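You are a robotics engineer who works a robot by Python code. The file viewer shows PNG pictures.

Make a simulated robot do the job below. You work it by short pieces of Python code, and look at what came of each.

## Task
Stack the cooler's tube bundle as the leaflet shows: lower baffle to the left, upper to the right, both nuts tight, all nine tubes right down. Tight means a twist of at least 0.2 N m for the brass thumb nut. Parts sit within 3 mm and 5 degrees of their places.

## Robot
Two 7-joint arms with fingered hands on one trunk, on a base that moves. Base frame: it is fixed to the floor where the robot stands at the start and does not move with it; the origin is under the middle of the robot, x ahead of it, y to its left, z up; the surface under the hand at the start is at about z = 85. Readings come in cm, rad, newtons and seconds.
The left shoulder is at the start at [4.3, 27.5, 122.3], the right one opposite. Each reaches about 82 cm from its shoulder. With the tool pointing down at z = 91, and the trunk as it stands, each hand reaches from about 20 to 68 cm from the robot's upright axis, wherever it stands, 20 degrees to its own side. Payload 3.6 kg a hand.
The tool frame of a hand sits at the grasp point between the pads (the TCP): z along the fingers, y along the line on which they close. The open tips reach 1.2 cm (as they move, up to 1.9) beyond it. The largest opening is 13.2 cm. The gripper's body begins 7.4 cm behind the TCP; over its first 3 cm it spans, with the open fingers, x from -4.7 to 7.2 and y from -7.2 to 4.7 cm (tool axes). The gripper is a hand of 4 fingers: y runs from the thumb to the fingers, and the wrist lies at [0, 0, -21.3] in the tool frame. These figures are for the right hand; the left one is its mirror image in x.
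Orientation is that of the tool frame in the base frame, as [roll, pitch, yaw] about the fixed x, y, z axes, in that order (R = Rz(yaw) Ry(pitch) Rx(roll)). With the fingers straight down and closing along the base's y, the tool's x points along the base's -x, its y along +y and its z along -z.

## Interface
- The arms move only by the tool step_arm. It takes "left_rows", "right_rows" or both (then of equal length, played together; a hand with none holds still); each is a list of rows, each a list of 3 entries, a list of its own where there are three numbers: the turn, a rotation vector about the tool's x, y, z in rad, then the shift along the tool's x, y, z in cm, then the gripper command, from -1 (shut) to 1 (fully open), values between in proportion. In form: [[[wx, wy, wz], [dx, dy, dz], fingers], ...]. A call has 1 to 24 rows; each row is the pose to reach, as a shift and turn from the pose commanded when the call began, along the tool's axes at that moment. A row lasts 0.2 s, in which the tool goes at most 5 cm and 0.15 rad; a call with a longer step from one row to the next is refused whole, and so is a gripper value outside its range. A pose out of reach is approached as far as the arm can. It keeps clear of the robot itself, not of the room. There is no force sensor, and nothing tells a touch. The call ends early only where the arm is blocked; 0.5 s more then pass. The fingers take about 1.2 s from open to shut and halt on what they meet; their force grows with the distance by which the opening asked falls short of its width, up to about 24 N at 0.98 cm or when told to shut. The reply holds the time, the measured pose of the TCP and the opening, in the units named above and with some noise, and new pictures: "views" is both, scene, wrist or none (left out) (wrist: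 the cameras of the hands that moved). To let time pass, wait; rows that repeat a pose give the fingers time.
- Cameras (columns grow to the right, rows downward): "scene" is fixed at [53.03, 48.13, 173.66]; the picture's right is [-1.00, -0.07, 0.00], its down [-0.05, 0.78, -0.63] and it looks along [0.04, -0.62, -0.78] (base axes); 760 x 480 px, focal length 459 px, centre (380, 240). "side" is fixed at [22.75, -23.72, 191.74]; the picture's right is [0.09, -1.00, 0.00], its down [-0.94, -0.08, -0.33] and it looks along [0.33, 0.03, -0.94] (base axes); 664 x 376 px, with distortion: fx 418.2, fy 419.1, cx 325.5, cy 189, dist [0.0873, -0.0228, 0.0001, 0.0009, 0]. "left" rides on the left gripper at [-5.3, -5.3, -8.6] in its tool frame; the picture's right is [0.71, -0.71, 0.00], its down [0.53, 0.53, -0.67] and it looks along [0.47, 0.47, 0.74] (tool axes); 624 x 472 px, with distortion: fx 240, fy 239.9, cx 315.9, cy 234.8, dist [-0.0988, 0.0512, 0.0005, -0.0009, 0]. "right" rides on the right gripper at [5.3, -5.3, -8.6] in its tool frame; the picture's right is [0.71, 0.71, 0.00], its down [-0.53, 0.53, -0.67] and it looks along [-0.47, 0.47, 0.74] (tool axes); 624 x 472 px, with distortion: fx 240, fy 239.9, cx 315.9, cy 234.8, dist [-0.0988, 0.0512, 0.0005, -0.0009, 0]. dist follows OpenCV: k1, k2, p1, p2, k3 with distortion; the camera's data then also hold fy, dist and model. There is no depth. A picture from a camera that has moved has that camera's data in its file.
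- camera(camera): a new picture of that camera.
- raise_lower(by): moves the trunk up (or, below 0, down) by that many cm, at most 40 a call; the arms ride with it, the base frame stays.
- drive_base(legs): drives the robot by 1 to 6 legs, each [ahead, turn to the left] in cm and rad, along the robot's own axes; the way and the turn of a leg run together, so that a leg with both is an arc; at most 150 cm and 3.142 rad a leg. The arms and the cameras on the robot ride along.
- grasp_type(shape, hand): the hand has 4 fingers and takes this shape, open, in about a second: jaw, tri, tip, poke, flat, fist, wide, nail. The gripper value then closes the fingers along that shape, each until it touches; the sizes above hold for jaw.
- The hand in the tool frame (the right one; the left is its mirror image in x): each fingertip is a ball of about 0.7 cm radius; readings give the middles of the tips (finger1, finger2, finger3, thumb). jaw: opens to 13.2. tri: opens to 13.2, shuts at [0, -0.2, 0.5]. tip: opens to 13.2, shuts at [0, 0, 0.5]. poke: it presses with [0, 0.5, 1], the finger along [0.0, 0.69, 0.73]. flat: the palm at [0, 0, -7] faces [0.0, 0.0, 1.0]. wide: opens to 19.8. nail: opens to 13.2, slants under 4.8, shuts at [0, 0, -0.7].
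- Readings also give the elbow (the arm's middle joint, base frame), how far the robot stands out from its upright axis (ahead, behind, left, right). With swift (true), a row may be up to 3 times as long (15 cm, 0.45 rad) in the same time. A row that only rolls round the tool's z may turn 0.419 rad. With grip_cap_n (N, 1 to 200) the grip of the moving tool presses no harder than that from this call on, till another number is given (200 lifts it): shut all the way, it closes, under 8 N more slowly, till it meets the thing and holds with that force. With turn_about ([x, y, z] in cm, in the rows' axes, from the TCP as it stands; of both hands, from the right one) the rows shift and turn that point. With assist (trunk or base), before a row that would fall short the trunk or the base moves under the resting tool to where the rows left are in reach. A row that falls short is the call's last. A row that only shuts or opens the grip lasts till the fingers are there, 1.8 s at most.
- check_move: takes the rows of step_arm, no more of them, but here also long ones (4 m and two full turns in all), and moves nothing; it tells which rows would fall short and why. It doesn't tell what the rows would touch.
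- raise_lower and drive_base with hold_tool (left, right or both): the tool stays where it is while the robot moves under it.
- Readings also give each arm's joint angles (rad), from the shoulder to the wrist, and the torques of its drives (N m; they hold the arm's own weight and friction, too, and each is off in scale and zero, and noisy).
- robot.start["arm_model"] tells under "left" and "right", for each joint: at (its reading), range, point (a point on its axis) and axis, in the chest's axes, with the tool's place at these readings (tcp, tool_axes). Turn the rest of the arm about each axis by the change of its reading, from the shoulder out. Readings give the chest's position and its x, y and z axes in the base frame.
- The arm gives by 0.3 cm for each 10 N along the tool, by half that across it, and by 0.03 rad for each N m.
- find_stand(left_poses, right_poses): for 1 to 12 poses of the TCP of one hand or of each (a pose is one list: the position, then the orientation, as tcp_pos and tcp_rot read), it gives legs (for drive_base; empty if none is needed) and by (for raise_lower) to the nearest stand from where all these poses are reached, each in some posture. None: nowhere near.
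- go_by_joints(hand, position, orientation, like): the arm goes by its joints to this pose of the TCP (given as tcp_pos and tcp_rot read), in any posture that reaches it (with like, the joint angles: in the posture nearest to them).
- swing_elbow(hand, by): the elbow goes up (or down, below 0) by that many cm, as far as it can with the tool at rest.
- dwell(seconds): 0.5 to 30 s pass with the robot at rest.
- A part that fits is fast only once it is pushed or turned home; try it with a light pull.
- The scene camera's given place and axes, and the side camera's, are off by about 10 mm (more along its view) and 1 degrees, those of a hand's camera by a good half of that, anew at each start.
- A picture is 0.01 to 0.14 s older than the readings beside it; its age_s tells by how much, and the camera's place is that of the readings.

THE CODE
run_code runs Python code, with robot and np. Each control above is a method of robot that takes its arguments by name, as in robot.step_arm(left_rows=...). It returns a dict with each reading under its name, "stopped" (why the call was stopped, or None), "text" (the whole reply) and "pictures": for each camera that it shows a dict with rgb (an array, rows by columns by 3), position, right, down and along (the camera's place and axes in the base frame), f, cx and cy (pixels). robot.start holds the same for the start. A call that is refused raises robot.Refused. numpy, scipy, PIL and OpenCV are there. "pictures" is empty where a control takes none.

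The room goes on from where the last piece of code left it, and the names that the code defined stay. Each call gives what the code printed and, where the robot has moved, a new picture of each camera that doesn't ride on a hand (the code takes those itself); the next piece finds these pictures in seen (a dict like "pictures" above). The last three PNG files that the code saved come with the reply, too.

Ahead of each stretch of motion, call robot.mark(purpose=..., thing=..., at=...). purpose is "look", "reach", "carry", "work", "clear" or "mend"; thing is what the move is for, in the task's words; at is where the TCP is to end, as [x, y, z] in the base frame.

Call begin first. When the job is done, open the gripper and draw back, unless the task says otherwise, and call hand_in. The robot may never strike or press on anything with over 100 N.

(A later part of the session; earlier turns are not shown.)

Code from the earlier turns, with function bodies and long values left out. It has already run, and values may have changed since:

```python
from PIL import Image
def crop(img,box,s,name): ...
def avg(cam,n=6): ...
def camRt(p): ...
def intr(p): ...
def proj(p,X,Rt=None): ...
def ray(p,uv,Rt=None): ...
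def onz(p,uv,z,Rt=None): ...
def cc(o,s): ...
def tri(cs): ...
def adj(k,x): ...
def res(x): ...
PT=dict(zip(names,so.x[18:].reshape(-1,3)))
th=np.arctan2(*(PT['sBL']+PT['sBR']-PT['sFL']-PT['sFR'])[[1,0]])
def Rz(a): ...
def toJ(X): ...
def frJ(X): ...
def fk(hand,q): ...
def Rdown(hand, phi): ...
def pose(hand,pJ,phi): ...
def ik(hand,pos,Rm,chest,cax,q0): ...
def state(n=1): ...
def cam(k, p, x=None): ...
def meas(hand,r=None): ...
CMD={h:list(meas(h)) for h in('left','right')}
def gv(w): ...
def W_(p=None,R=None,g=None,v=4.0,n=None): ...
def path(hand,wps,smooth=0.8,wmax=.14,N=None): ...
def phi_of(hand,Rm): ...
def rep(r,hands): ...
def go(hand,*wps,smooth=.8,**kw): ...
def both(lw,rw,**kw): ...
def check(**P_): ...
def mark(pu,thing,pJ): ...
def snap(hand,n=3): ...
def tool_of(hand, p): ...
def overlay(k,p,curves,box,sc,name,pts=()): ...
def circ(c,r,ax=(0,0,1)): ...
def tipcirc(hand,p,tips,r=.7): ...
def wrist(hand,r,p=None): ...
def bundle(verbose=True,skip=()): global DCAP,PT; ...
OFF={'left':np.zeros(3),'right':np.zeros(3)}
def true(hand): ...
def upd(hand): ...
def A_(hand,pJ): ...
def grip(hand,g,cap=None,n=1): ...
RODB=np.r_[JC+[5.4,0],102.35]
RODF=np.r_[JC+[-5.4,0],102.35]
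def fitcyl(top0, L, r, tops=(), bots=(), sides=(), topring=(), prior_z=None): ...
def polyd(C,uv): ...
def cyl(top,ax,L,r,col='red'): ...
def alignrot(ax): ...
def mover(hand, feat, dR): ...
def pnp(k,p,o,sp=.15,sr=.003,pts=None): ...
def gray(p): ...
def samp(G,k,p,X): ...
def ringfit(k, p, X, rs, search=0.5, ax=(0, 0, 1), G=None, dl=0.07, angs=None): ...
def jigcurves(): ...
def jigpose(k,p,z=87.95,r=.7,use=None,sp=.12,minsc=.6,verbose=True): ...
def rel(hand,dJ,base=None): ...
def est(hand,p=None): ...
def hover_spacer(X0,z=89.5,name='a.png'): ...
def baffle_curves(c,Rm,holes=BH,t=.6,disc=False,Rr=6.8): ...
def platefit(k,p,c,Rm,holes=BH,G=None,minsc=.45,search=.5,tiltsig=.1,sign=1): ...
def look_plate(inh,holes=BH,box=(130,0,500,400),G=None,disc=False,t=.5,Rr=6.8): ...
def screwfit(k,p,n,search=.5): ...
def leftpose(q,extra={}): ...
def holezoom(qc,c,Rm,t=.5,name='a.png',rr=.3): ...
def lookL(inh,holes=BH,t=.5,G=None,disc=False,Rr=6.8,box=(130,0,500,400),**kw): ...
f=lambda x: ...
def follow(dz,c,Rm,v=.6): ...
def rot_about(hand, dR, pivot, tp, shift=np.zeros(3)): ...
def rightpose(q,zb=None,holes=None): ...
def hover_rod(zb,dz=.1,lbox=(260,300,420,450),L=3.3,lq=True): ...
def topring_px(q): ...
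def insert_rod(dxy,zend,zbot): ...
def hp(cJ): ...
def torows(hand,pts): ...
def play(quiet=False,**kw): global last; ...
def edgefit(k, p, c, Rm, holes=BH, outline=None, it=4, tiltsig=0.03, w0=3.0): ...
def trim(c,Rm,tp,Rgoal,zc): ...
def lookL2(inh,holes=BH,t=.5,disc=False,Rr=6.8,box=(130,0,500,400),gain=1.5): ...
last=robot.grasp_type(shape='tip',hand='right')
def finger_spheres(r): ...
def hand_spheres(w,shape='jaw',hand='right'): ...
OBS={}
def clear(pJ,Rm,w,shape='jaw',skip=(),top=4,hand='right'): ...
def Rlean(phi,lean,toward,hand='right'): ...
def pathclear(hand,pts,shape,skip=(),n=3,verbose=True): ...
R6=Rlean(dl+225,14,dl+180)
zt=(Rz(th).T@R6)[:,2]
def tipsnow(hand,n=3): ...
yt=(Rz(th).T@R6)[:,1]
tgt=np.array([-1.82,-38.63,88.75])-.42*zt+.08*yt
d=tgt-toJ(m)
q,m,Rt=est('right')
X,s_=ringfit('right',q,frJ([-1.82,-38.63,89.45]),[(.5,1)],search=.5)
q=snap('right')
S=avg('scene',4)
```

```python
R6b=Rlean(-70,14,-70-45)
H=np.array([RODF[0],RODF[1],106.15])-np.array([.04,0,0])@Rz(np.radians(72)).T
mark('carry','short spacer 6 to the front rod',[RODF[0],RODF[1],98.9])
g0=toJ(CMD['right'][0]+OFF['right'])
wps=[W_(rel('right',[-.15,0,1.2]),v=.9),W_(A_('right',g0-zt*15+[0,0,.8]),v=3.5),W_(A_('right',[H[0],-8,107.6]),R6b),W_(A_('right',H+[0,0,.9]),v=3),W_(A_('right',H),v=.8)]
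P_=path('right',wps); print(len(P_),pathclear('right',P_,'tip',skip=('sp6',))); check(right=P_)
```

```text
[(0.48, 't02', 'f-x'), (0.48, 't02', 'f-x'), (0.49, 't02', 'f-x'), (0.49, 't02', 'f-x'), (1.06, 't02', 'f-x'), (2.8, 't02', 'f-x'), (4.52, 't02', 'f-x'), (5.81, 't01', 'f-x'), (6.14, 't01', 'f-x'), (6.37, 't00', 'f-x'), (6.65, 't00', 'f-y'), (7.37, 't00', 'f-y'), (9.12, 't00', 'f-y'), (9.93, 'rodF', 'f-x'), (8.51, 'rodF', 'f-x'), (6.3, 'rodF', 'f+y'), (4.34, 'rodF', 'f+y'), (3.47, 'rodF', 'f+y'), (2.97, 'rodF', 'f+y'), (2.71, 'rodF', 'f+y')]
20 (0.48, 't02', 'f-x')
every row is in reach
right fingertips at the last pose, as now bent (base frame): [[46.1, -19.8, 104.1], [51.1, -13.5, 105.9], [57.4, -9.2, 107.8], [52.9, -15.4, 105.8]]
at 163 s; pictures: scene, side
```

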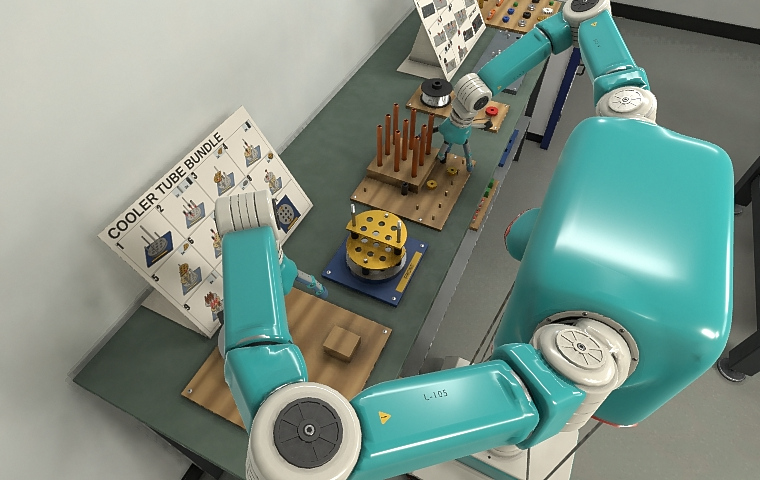

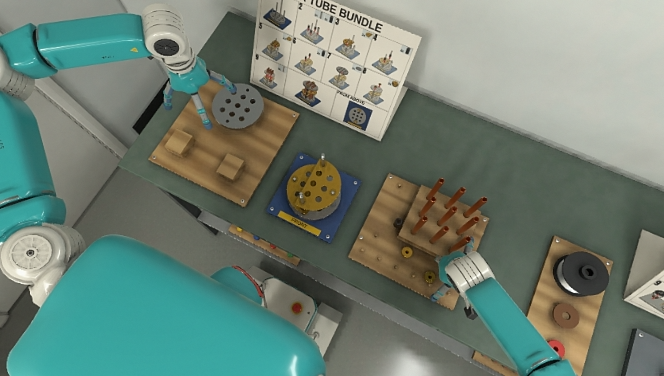

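```python
play(right=P_)
qc,top=hover_rod([(95.7,.75,(1,2))],dz=.17)
```

```text
right t 166.9 J [ -5.44  -0.12 106.18] phi -69.2 err [-0.22 -0.06 -0.05] [ 0.2   0.07 -0.08] w 1.73 q [1.782, 0.7, -1.386, 1.958, -1.428, 1.222, 2.065] elb [-10. -34. 130.]
hand [ -5.41  -0.12 106.12] [[7.83, 0.02, 0.27], [0.06, 1.22, 0.41], [-7.78, -0.01, 0.2], [0.06, -1.37, 0.46]]
['sBL', ((0, 1), 95.7), ((1, 1), 95.7), ((1, 2), 95.7), ((2, 1), 95.7)]
pnp shift [-0.03  0.07  0.06] rot [-0.01 -0.03 -0.18] rms 0.385
top [ -5.29  -0.09 106.35] 0.74 tool [-0.05 -0.13 -0.16] rods [  5.52  -0.02 102.35] [ -5.28  -0.02 102.35]
sFL 0.62 sBL 0.78 sFR 0.26 sBR 0.29 pnp shift [ 0.05 -0.   -0.07] rot [ 0.02 -0.01  0.02] rms 0.091
at 167 s; pictures: scene, side, a.png, b.png
```

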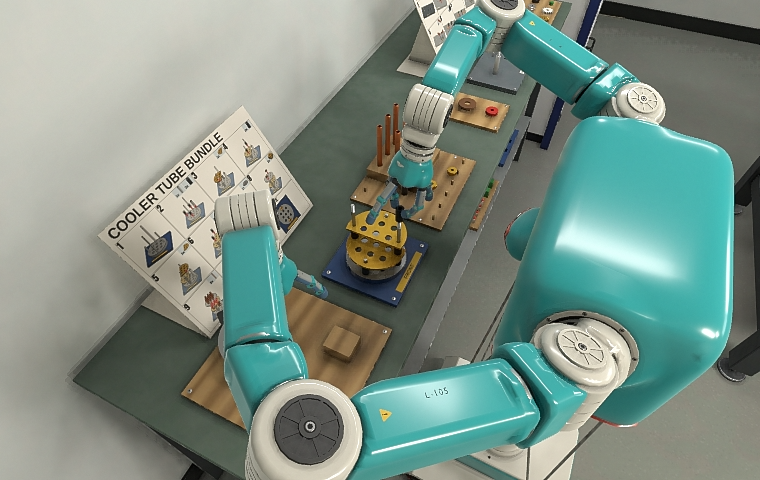

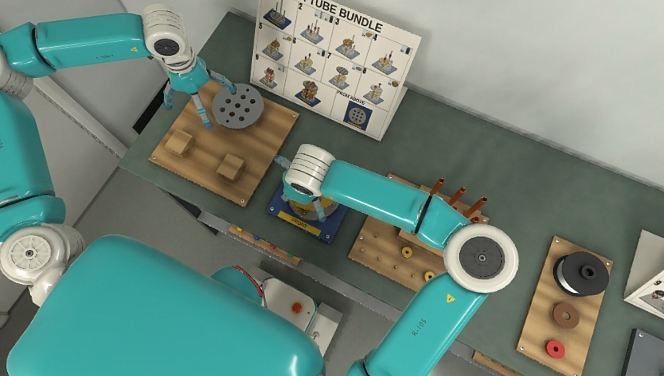

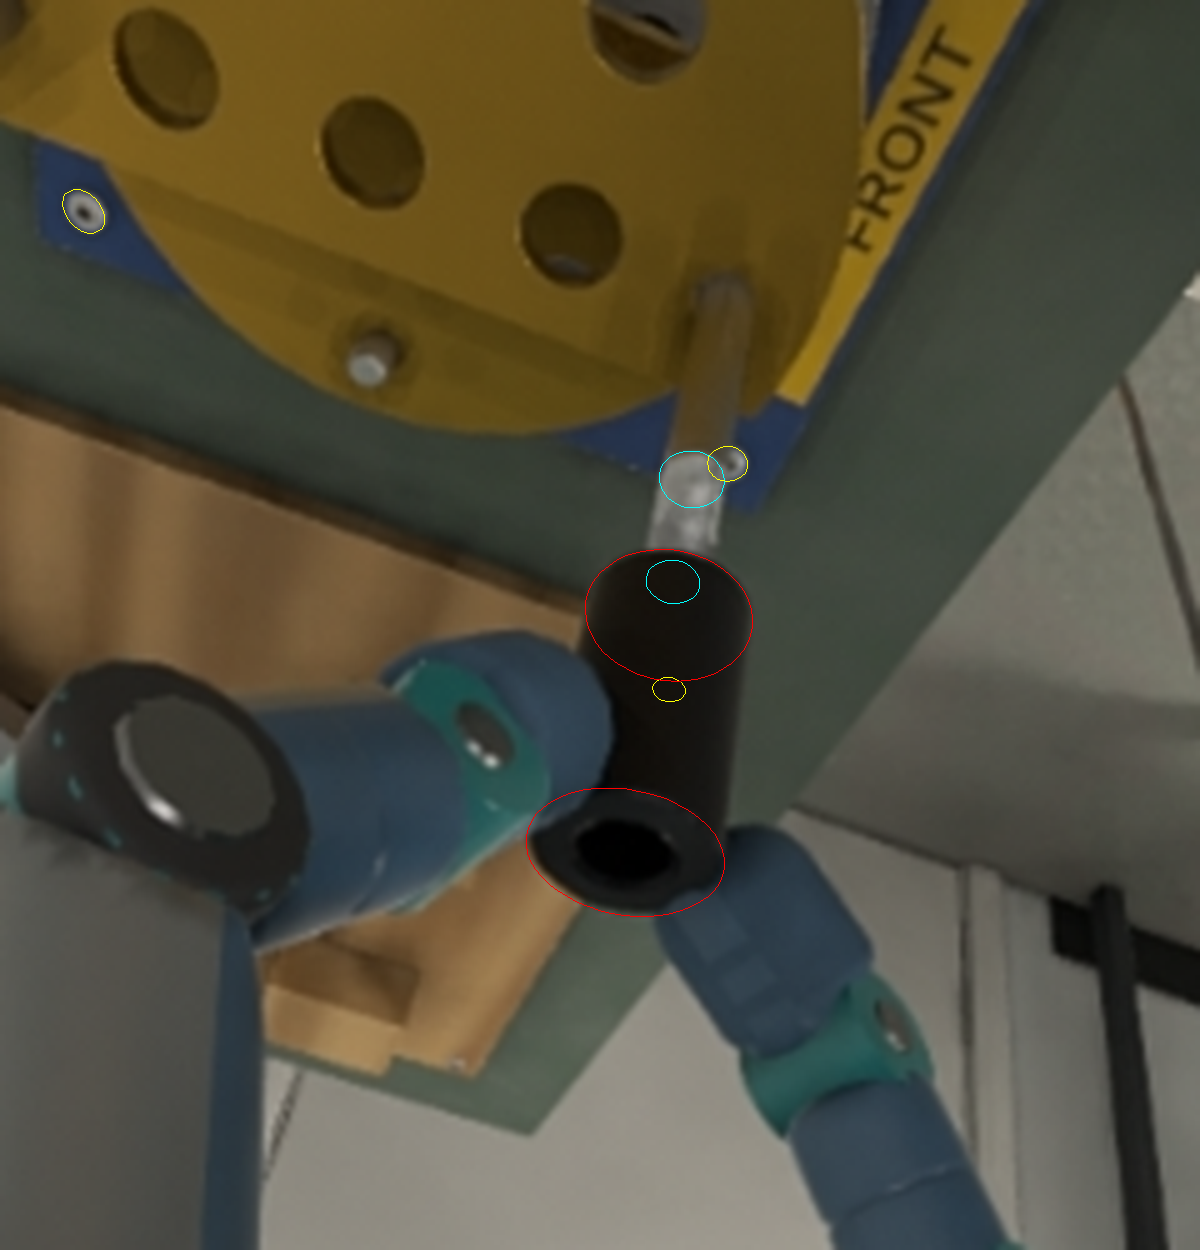

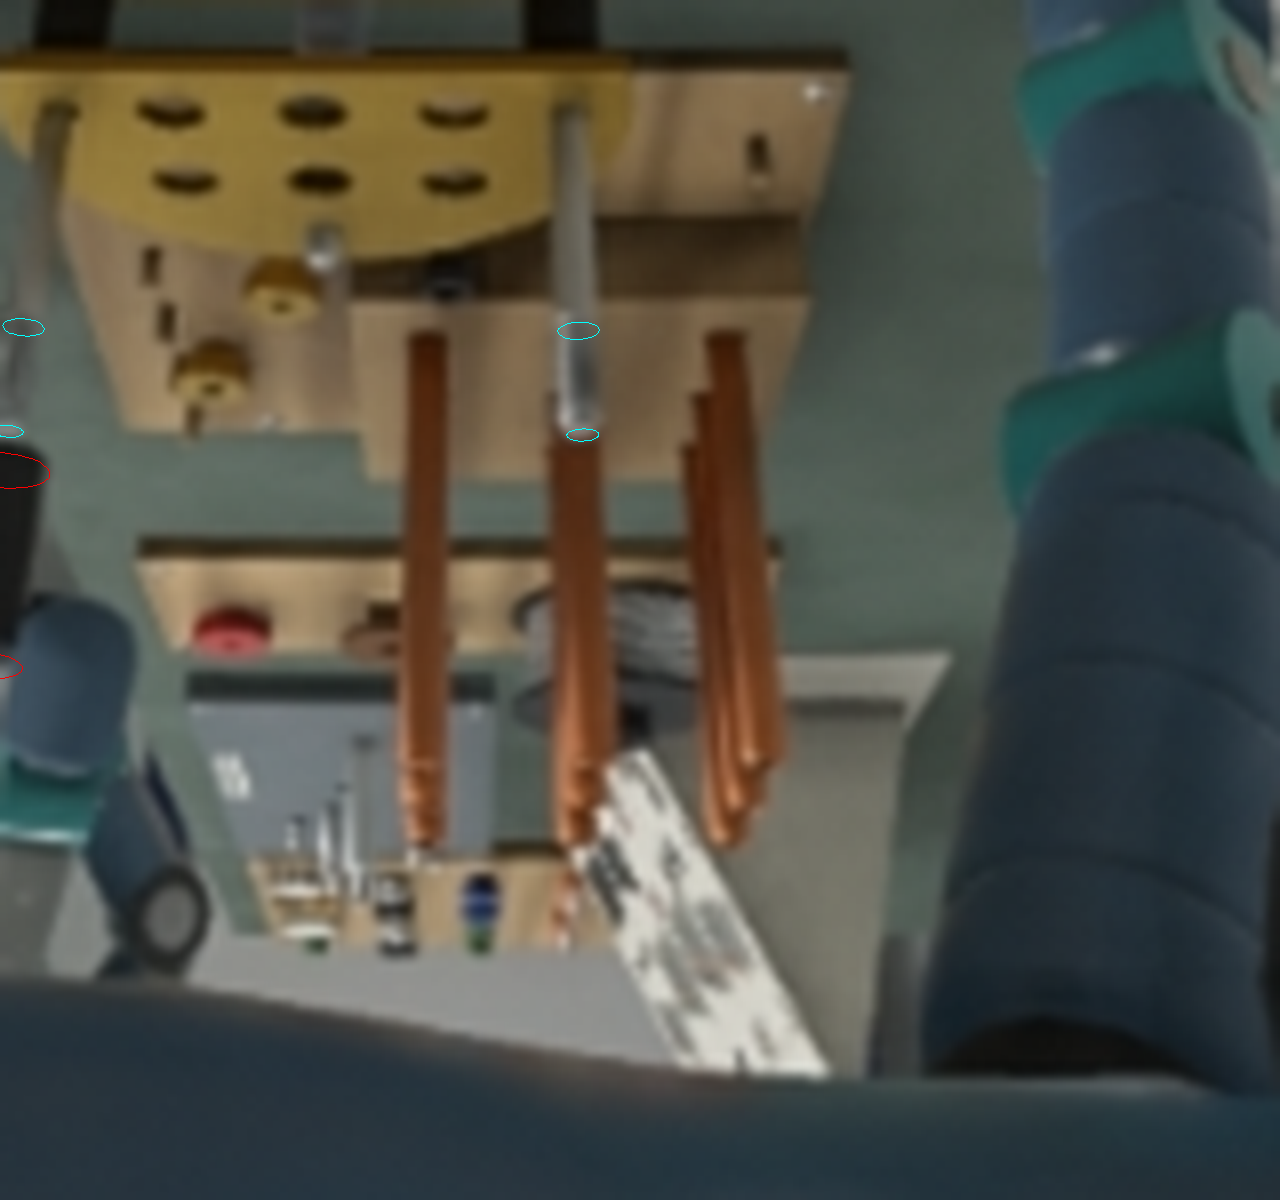

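```python
Lq=leftpose(est('left',snap('left',8))[0])
rods=[(circ(frJ(x),.3),'cyan') for x in(RODB,RODF)]+[(circ(frJ(x)-[0,0,2],.4),'cyan') for x in(RODB,RODF)]
L2=dict(Lq); L2['rgb']=np.clip(Lq['rgb']*1.8,0,255).astype(np.uint8)
overlay('left',L2,rods+cyl(top,[0,0,1],3.3,.9),(225,325,295,405),14,'a.png')
crop(L2['rgb'],(225,325,295,405),14,'b.png')
```

```text
sFL 0.62 sBL 0.77 sFR 0.27 sBR 0.29 pnp shift [ 0.05 -0.   -0.07] rot [ 0.02 -0.01  0.02] rms 0.091
at 167 s; pictures: a.png, b.png
```

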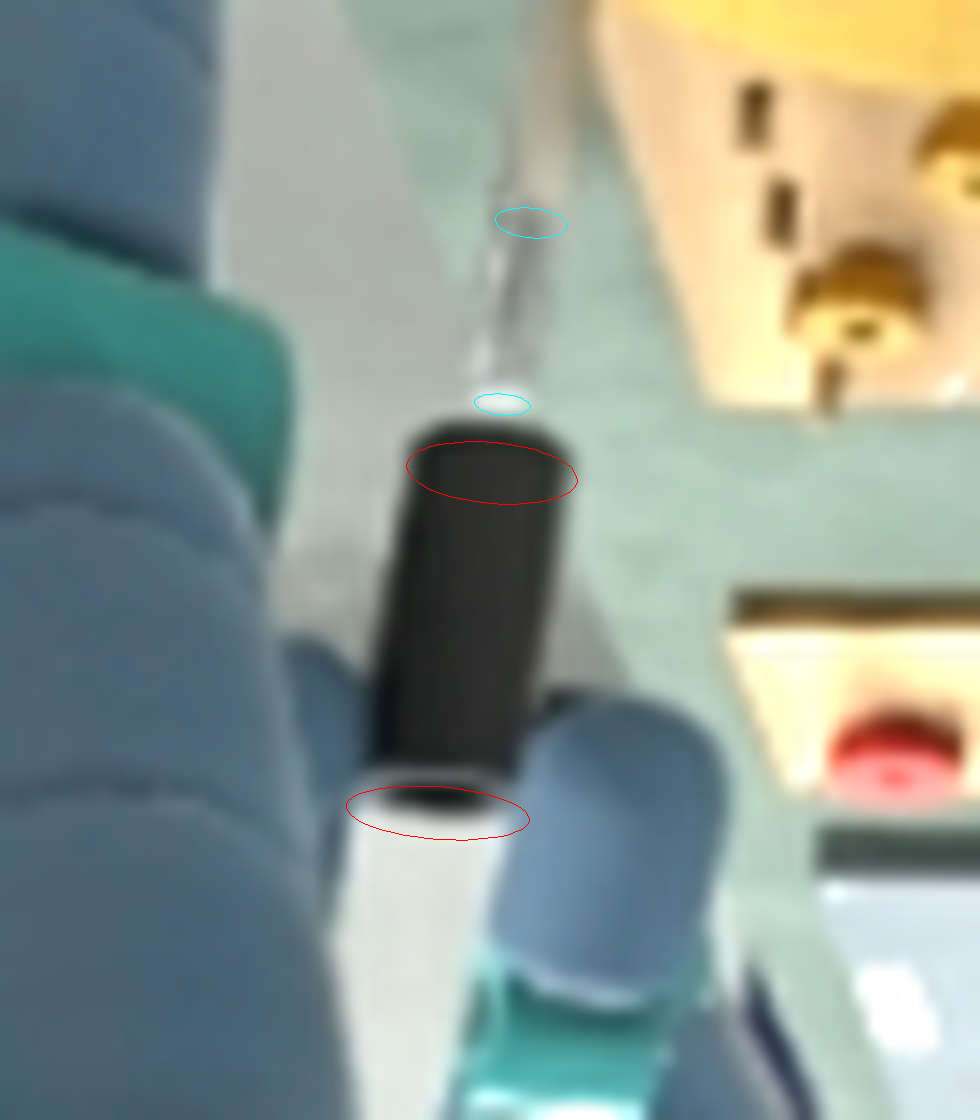

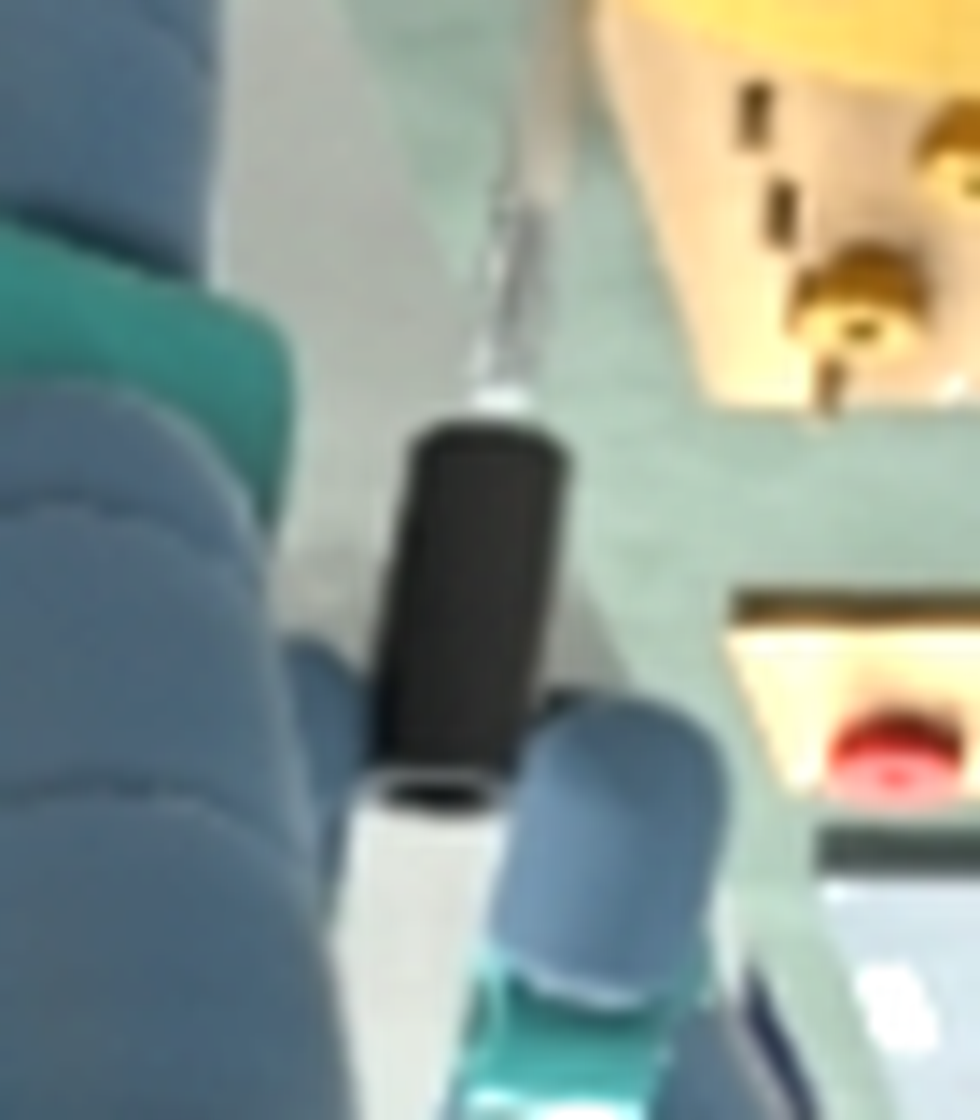

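```python
ok=insert_rod((.08,-.06),98.97,102.93); print(ok,last['right_fingertips'])
Lq=leftpose(est('left',snap('left',5))[0]); L2=dict(Lq); L2['rgb']=np.clip(Lq['rgb']*1.6,0,255).astype(np.uint8)
overlay('left',L2,cyl(frJ([RODF[0],RODF[1],99.0]),[0,0,1],3.3,.9),(225,280,345,380),9,'a.png')
```

```text
right t 168.8 J [ -5.28   0.04 103.2 ] phi -69.2 err [-0.14  0.16  0.05] [ 0.18  0.02 -0.1 ] w 1.73 q [1.737, 0.677, -1.428, 1.969, -1.501, 1.182, 2.086] elb [ -9. -33. 129.]
right t 170.3 J [-5.18 -0.03 99.12] phi -69.2 err [-0.05  0.09  0.07] [ 0.15  0.09 -0.08] w 1.71 q [1.691, 0.648, -1.501, 1.969, -1.587, 1.115, 2.112] elb [ -9. -33. 126.]
True [[7.71, 0.0, 0.4], [0.06, 1.22, 0.41], [-7.6, 0.08, 0.42], [-0.08, -1.31, 0.42]]
sFL 0.62 sBL 0.75 sFR 0.25 sBR 0.27 pnp shift [ 0.05  0.   -0.06] rot [ 0.02 -0.01  0.02] rms 0.077
at 170 s; pictures: scene, side, b.png, c.png, a.png
```

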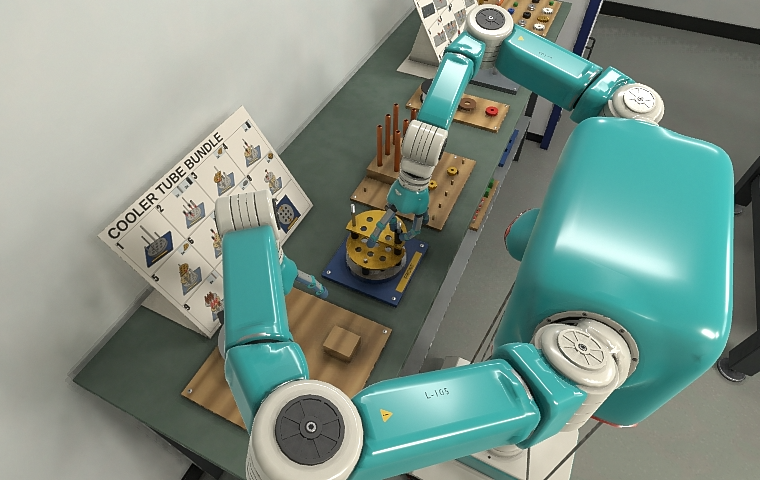

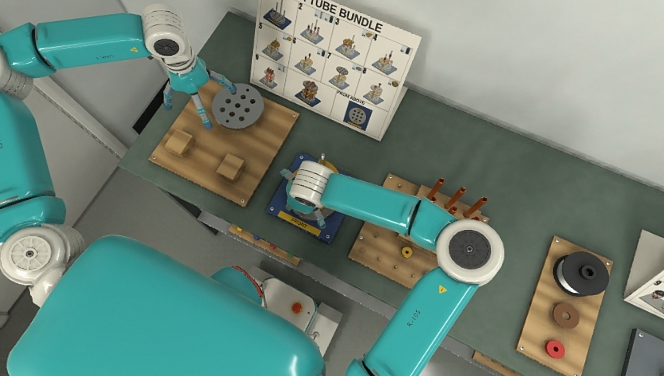

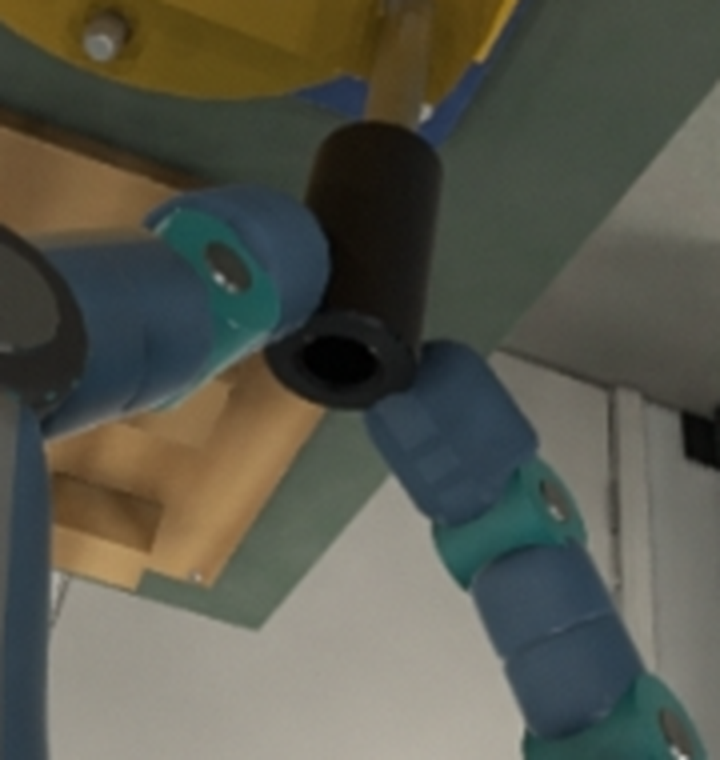

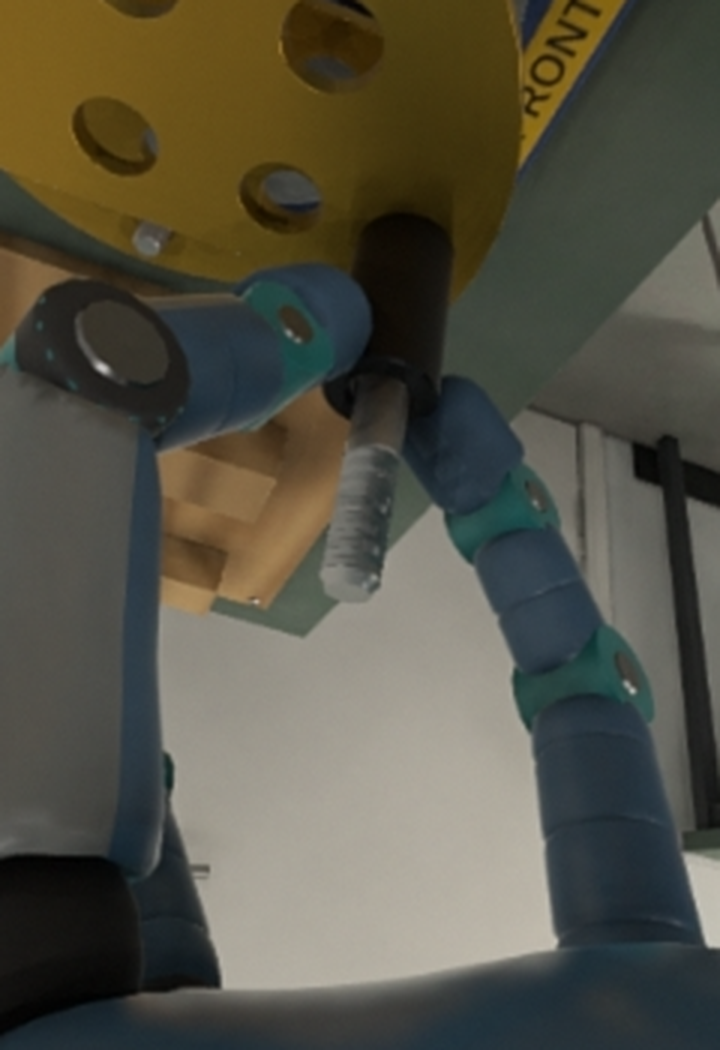

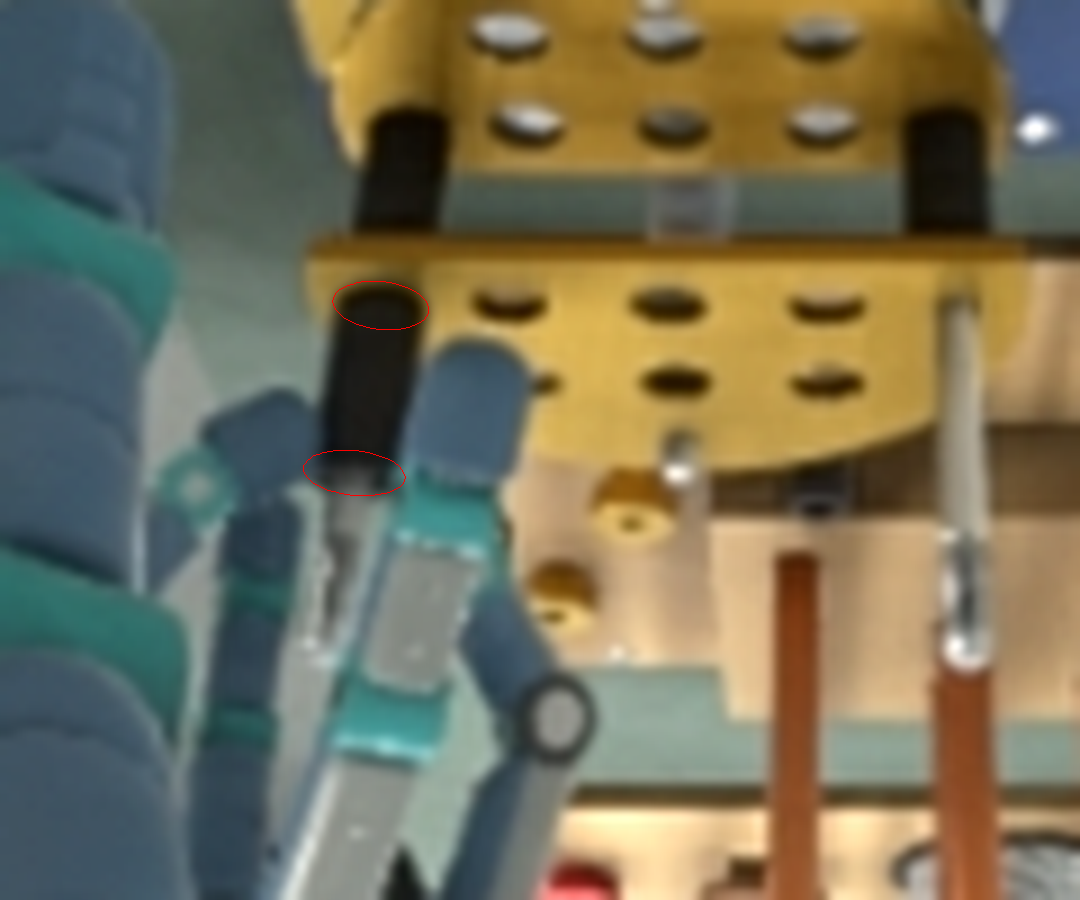

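```python
OBS.pop('sp6',None); OBS['spF']=('cyl',RODF[0],RODF[1],.9,95.7,99.05)
res=[]
for dl in np.arange(-84,-66,2):
  for lean in(10,13,16,19,22):
    Rm=Rlean(dl+225,lean,dl+180); z_=(Rz(th).T@Rm)[:,2]
    G=np.array([2.91,-22.64,88.85])-.42*z_
    c=clear(G,Rm,2.6,'tip',skip=('sp1',)); res.append((c[0][0],dl,lean,c))
for r_ in sorted(res,reverse=True)[:12]: print(r_[1:])
```

```text
(np.int64(-76), 22, [(0.24, 't00', 'f-x'), (0.27, 'block', 'f-y'), (0.62, 'tray', 'f+x'), (0.68, 'table', 'f+x')])
(np.int64(-76), 19, [(0.24, 't00', 'f-x'), (0.27, 'block', 'f-y'), (0.91, 'tray', 'f+x'), (1.07, 't11', 'f-x')])
(np.int64(-76), 16, [(0.24, 't00', 'f-x'), (0.25, 'block', 'f-y'), (0.95, 't11', 'f-x'), (1.28, 'tray', 'f+x')])
(np.int64(-76), 13, [(0.22, 'block', 'f-y'), (0.23, 't00', 'f-x'), (0.85, 't11', 'f-x'), (1.54, 't10', 'f-x')])
(np.int64(-74), 22, [(0.2, 'block', 'f-y'), (0.38, 't00', 'f-x'), (0.54, 'tray', 'f+x'), (0.68, 'table', 'f+x')])
(np.int64(-76), 10, [(0.2, 'block', 'f-y'), (0.24, 't00', 'f-x'), (0.77, 't11', 'f-x'), (1.55, 't10', 'f-x')])
(np.int64(-74), 19, [(0.19, 'block', 'f-y'), (0.37, 't00', 'f-x'), (0.84, 't11', 'f-x'), (0.84, 'tray', 'f+x')])
(np.int64(-74), 16, [(0.16, 'block', 'f-y'), (0.38, 't00', 'f-x'), (0.7, 't11', 'f-x'), (1.21, 'tray', 'f+x')])
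(np.int64(-74), 13, [(0.14, 'block', 'f-y'), (0.37, 't00', 'f-x'), (0.58, 't11', 'f-x'), (1.35, 't10', 'f-x')])
(np.int64(-72), 22, [(0.13, 'block', 'f-y'), (0.44, 'tray', 'f+x'), (0.53, 't00', 'f-x'), (0.68, 'table', 'f+x')])
(np.int64(-74), 10, [(0.12, 'block', 'f-y'), (0.39, 't00', 'f-x'), (0.49, 't11', 'f-x'), (1.36, 't10', 'f-x')])
(np.int64(-72), 19, [(0.11, 'block', 'f-y'), (0.51, 't00', 'f-x'), (0.64, 't11', 'f-x'), (0.76, 'tray', 'f+x')])
at 170 s; pictures: none, as the robot has not moved
```

```python
dl=-75; R1=Rlean(dl+225,16,dl+180); z1=(Rz(th).T@R1)[:,2]
G1=np.array([2.91,-22.64,88.85])-.42*z1
rel_w=[W_(g=gv(2.75),n=1.5),W_(rel('right',[0,0,7.5]),v=3)]
wps=rel_w+[W_(A_('right',[-2,-9,107]),Rlean(40,15,-5)),W_(A_('right',G1-z1*17),R1),W_(A_('right',G1-z1*2.4),v=3)]
P_=path('right',wps,wmax=.145); print(len(P_),pathclear('right',P_,'tip',skip=('spF',)))
print(robot.check_move(right_rows=torows('right',P_[1::2][:24]))['text'])
```

```text
[(0.08, 'rodF', 'f+y'), (0.32, 'rodF', 'f+y'), (0.64, 'rodF', 'f+y'), (0.77, 'rodF', 'f+y'), (1.66, 'rodF', 'f+y'), (2.9, 'rodF', 'f+y'), (3.18, 'rodF', 'f+y'), (3.36, 'rodF', 'f+y'), (3.73, 'rodF', 'f+y'), (4.24, 'rodF', 'f+y'), (4.84, 'rodF', 'f-y'), (5.13, 'rodF', 'f-y'), (5.44, 'rodF', 'f-y'), (5.77, 'rodF', 'f-y'), (6.12, 'rodF', 'f-y'), (6.5, 'rodF', 'f-y'), (6.92, 'rodF', 'f-y'), (7.35, 'rodF', 'f-y'), (7.71, 'rodF', 'f-y'), (8.03, 'rodF', 'f-y'), (7.49, 'rodB', 'f+x'), (6.85, 'rodB', 'f+x'), (6.26, 'rodB', 'f+x'), (5.78, 'rodB', 'f+x'), (5.46, 'rodB', 'f+x'), (5.37, 'rodB', 'f+x'), (5.42, 'rodB', 'f+x'), (5.75, 'rodB', 'f+x'), (6.4, 'rodB', 'f+x'), (6.74, 't00', 'f-x'), (6.41, 't00', 'f-x'), (4.8, 't00', 'f-x'), (2.37, 't00', 'f-x'), (0.77, 't00', 'f-x'), (0.37, 't00', 'f-x'), (0.3, 't00', 'f-x'), (0.3, 't00', 'f-x')]
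37 (0.08, 'rodF', 'f+y')
every row is in reach
right fingertips at the last pose, as now bent (base frame): [[52.0, -30.3, 90.1], [52.3, -37.7, 92.2], [50.2, -44.8, 94.3], [49.8, -37.3, 92.2]]
at 170 s; pictures: scene, side
```

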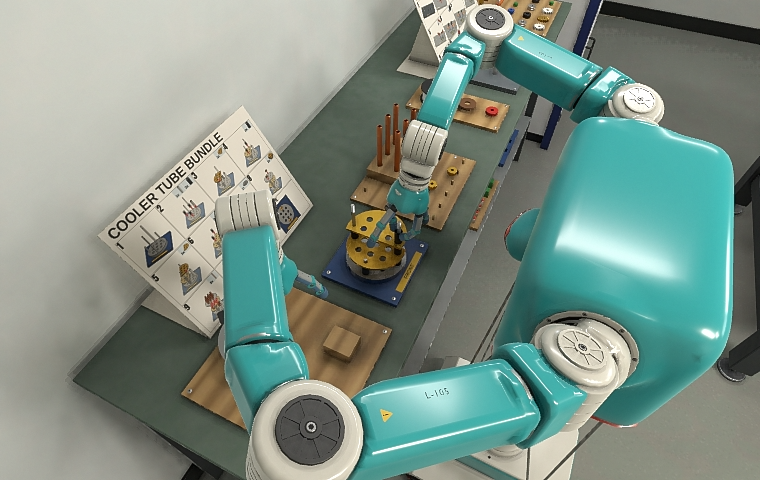

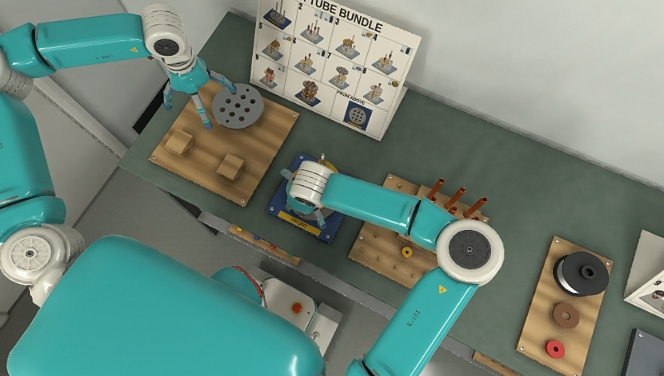

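```python
mark('clear','short spacer 6',[RODF[0],RODF[1],106.5])
wps=rel_w+[W_(A_('right',[-2,-9,107]),Rlean(40,15,-5)),W_(A_('right',G1-z1*17),R1),W_(A_('right',G1-z1*10.5),v=3)]
P_=path('right',wps,wmax=.145); print(len(P_))
k=len(P_)-24 if len(P_)>24 else 5
k=max(k,6)
play(right=P_[:k])
mark('reach','last short spacer',G1)
play(right=P_[k:])
print(last['right_fingertips'])
q,m,Rt=est('right'); X,s_=ringfit('right',q,frJ([2.91,-22.64,89.45]),[(.5,1)],search=.7); print('spacer',toJ(X),s_,'hand',toJ(m))
tubes=[(circ(PT['t%d%d'%(i,j)],.6),'lime') for i in range(3) for j in range(3)]
overlay('right',q,tipcirc('right',q,last['right_fingertips'])+cyl(X,[0,0,1],3.35,.9)+tubes,(100,30,524,472),2.8,'a.png')
```

```text
35
right t 173.0 J [ -3.71  -4.13 106.82] phi -19.2 err [-0.03 -0.01  0.03] [ 0.02 -0.05  0.35] w 2.74 q [1.646, 0.764, -1.269, 1.81, -1.23, 1.381, 0.935] elb [-10. -36. 127.]
right t 178.3 J [  2.29 -19.76  99.38] phi 151.1 err [ 0.08 -0.02 -0.05] [0.12 0.06 0.  ] w 2.74 q [1.559, 0.873, -1.429, 1.831, -1.623, 1.646, -2.14] elb [-11. -40. 124.]
[[9.19, -0.06, -0.58], [0.0, 1.98, 0.51], [-9.29, 0.04, -0.55], [0.06, -2.03, 0.48]]
spacer [  2.91 -22.46  89.45] 0.6865133646688522 hand [  2.12 -19.78  99.35]
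at 178 s; pictures: scene, side, a.png
```

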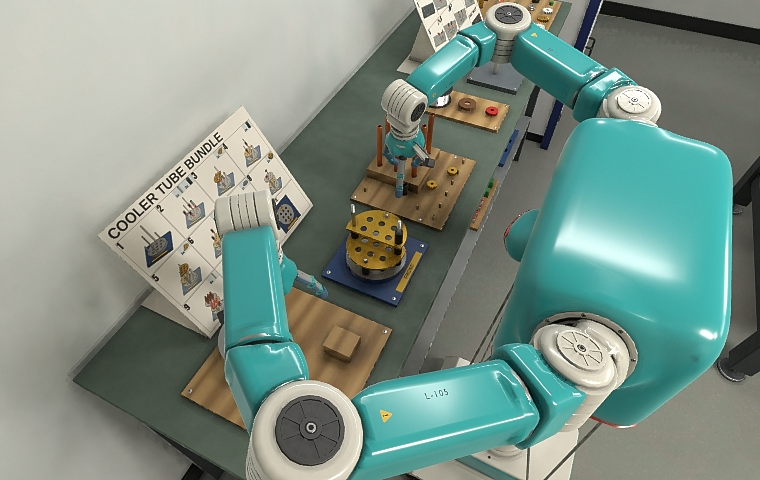

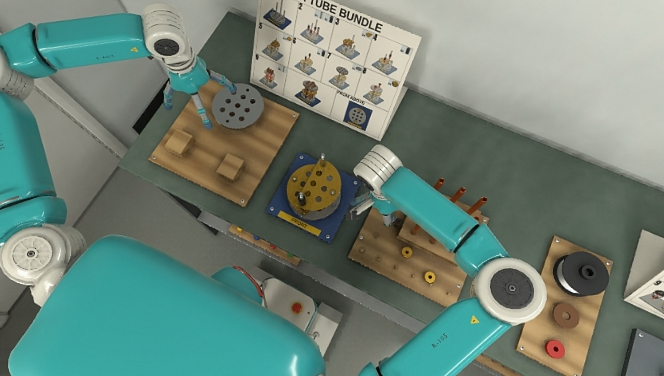

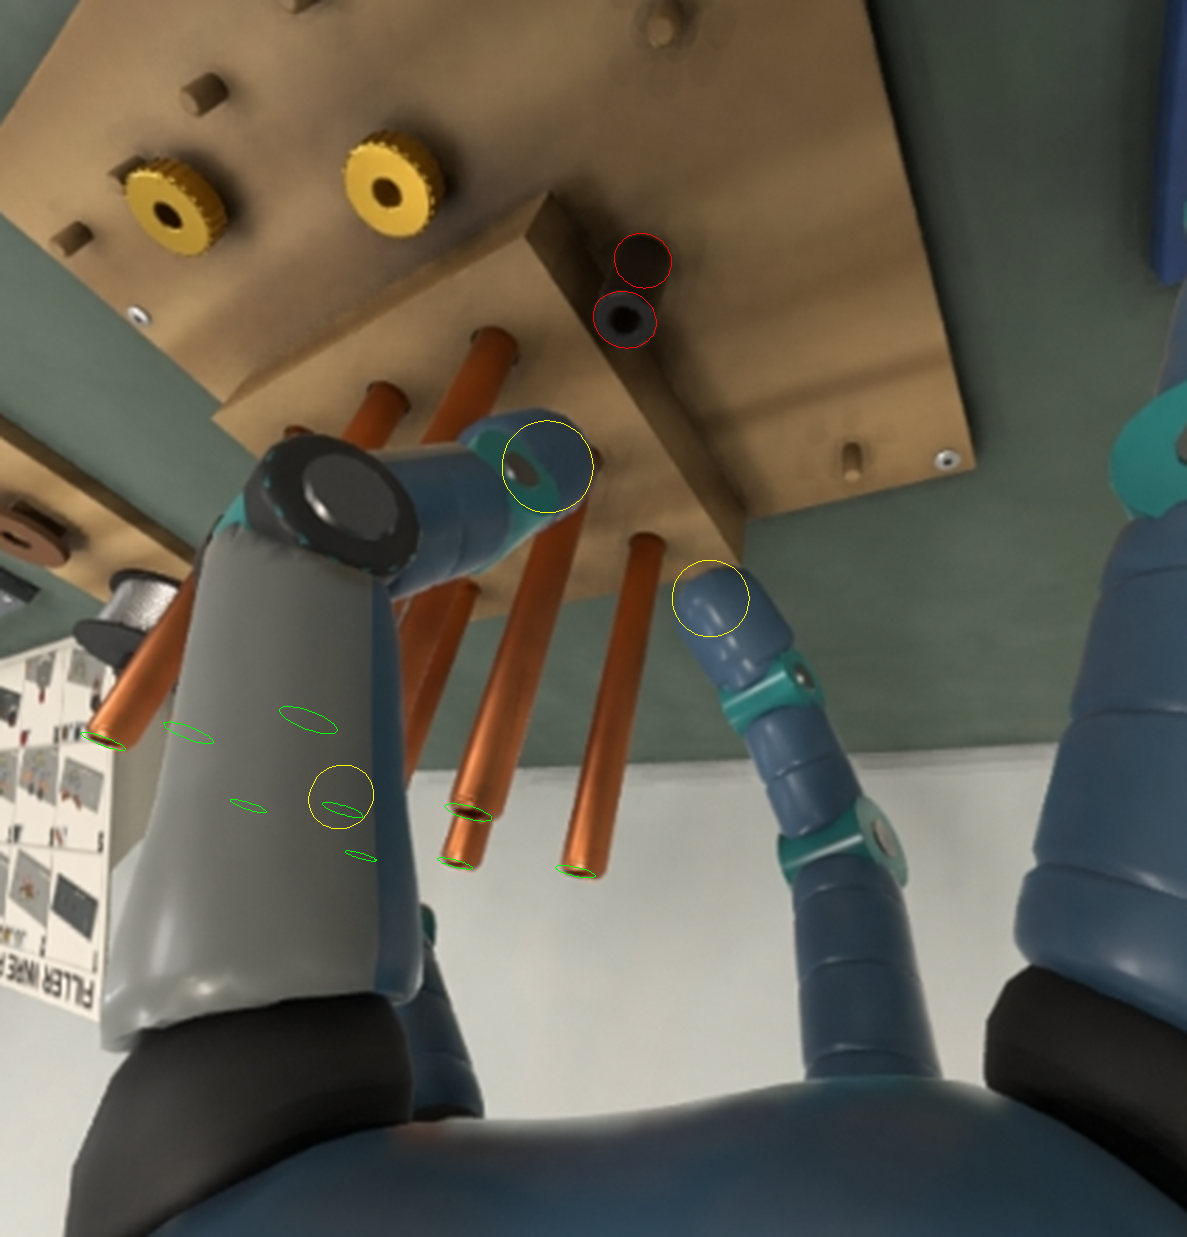

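```python
G1b=np.array([2.93,-22.52,88.85])-.42*z1
d=(G1b-z1*2.2)-toJ(m); print(d)
go('right',W_(rel('right',d),v=2))
print(last['right_fingertips'])
X,m,s_=hover_spacer(frJ([2.91,-22.55,89.45]),89.45)
q=est('right')[0]
overlay('right',q,[(frJ(np.array([[-.35,-40,89.2],[-.35,-24.08,89.2]])[0]+np.linspace(0,1,20)[:,None]*np.array([0,15.92,0])),'lime'),(frJ(np.array([-.35,-24.08,89.2])+np.linspace(0,1,20)[:,None]*np.array([15.15,0,0])),'lime')]+cyl(X,[0,0,1],3.35,.9),(150,80,480,400),3.5,'b.png')
```

```text
[ 0.63 -2.05 -7.98]
right t 180.0 J [  2.82 -21.93  91.41] phi 151.1 err [-0.02 -0.15 -0.03] [0.12 0.06 0.  ] w 2.74 q [1.435, 0.853, -1.527, 1.791, -1.766, 1.51, -2.155] elb [-11. -41. 121.]
[[9.19, -0.06, -0.58], [0.0, 1.98, 0.51], [-9.29, 0.04, -0.55], [0.06, -2.03, 0.48]]
spacer [  3.02 -22.6   89.45] 0.81 hand [  2.76 -21.84  91.33]
at 180 s; pictures: scene, side, a.png, b.png
```

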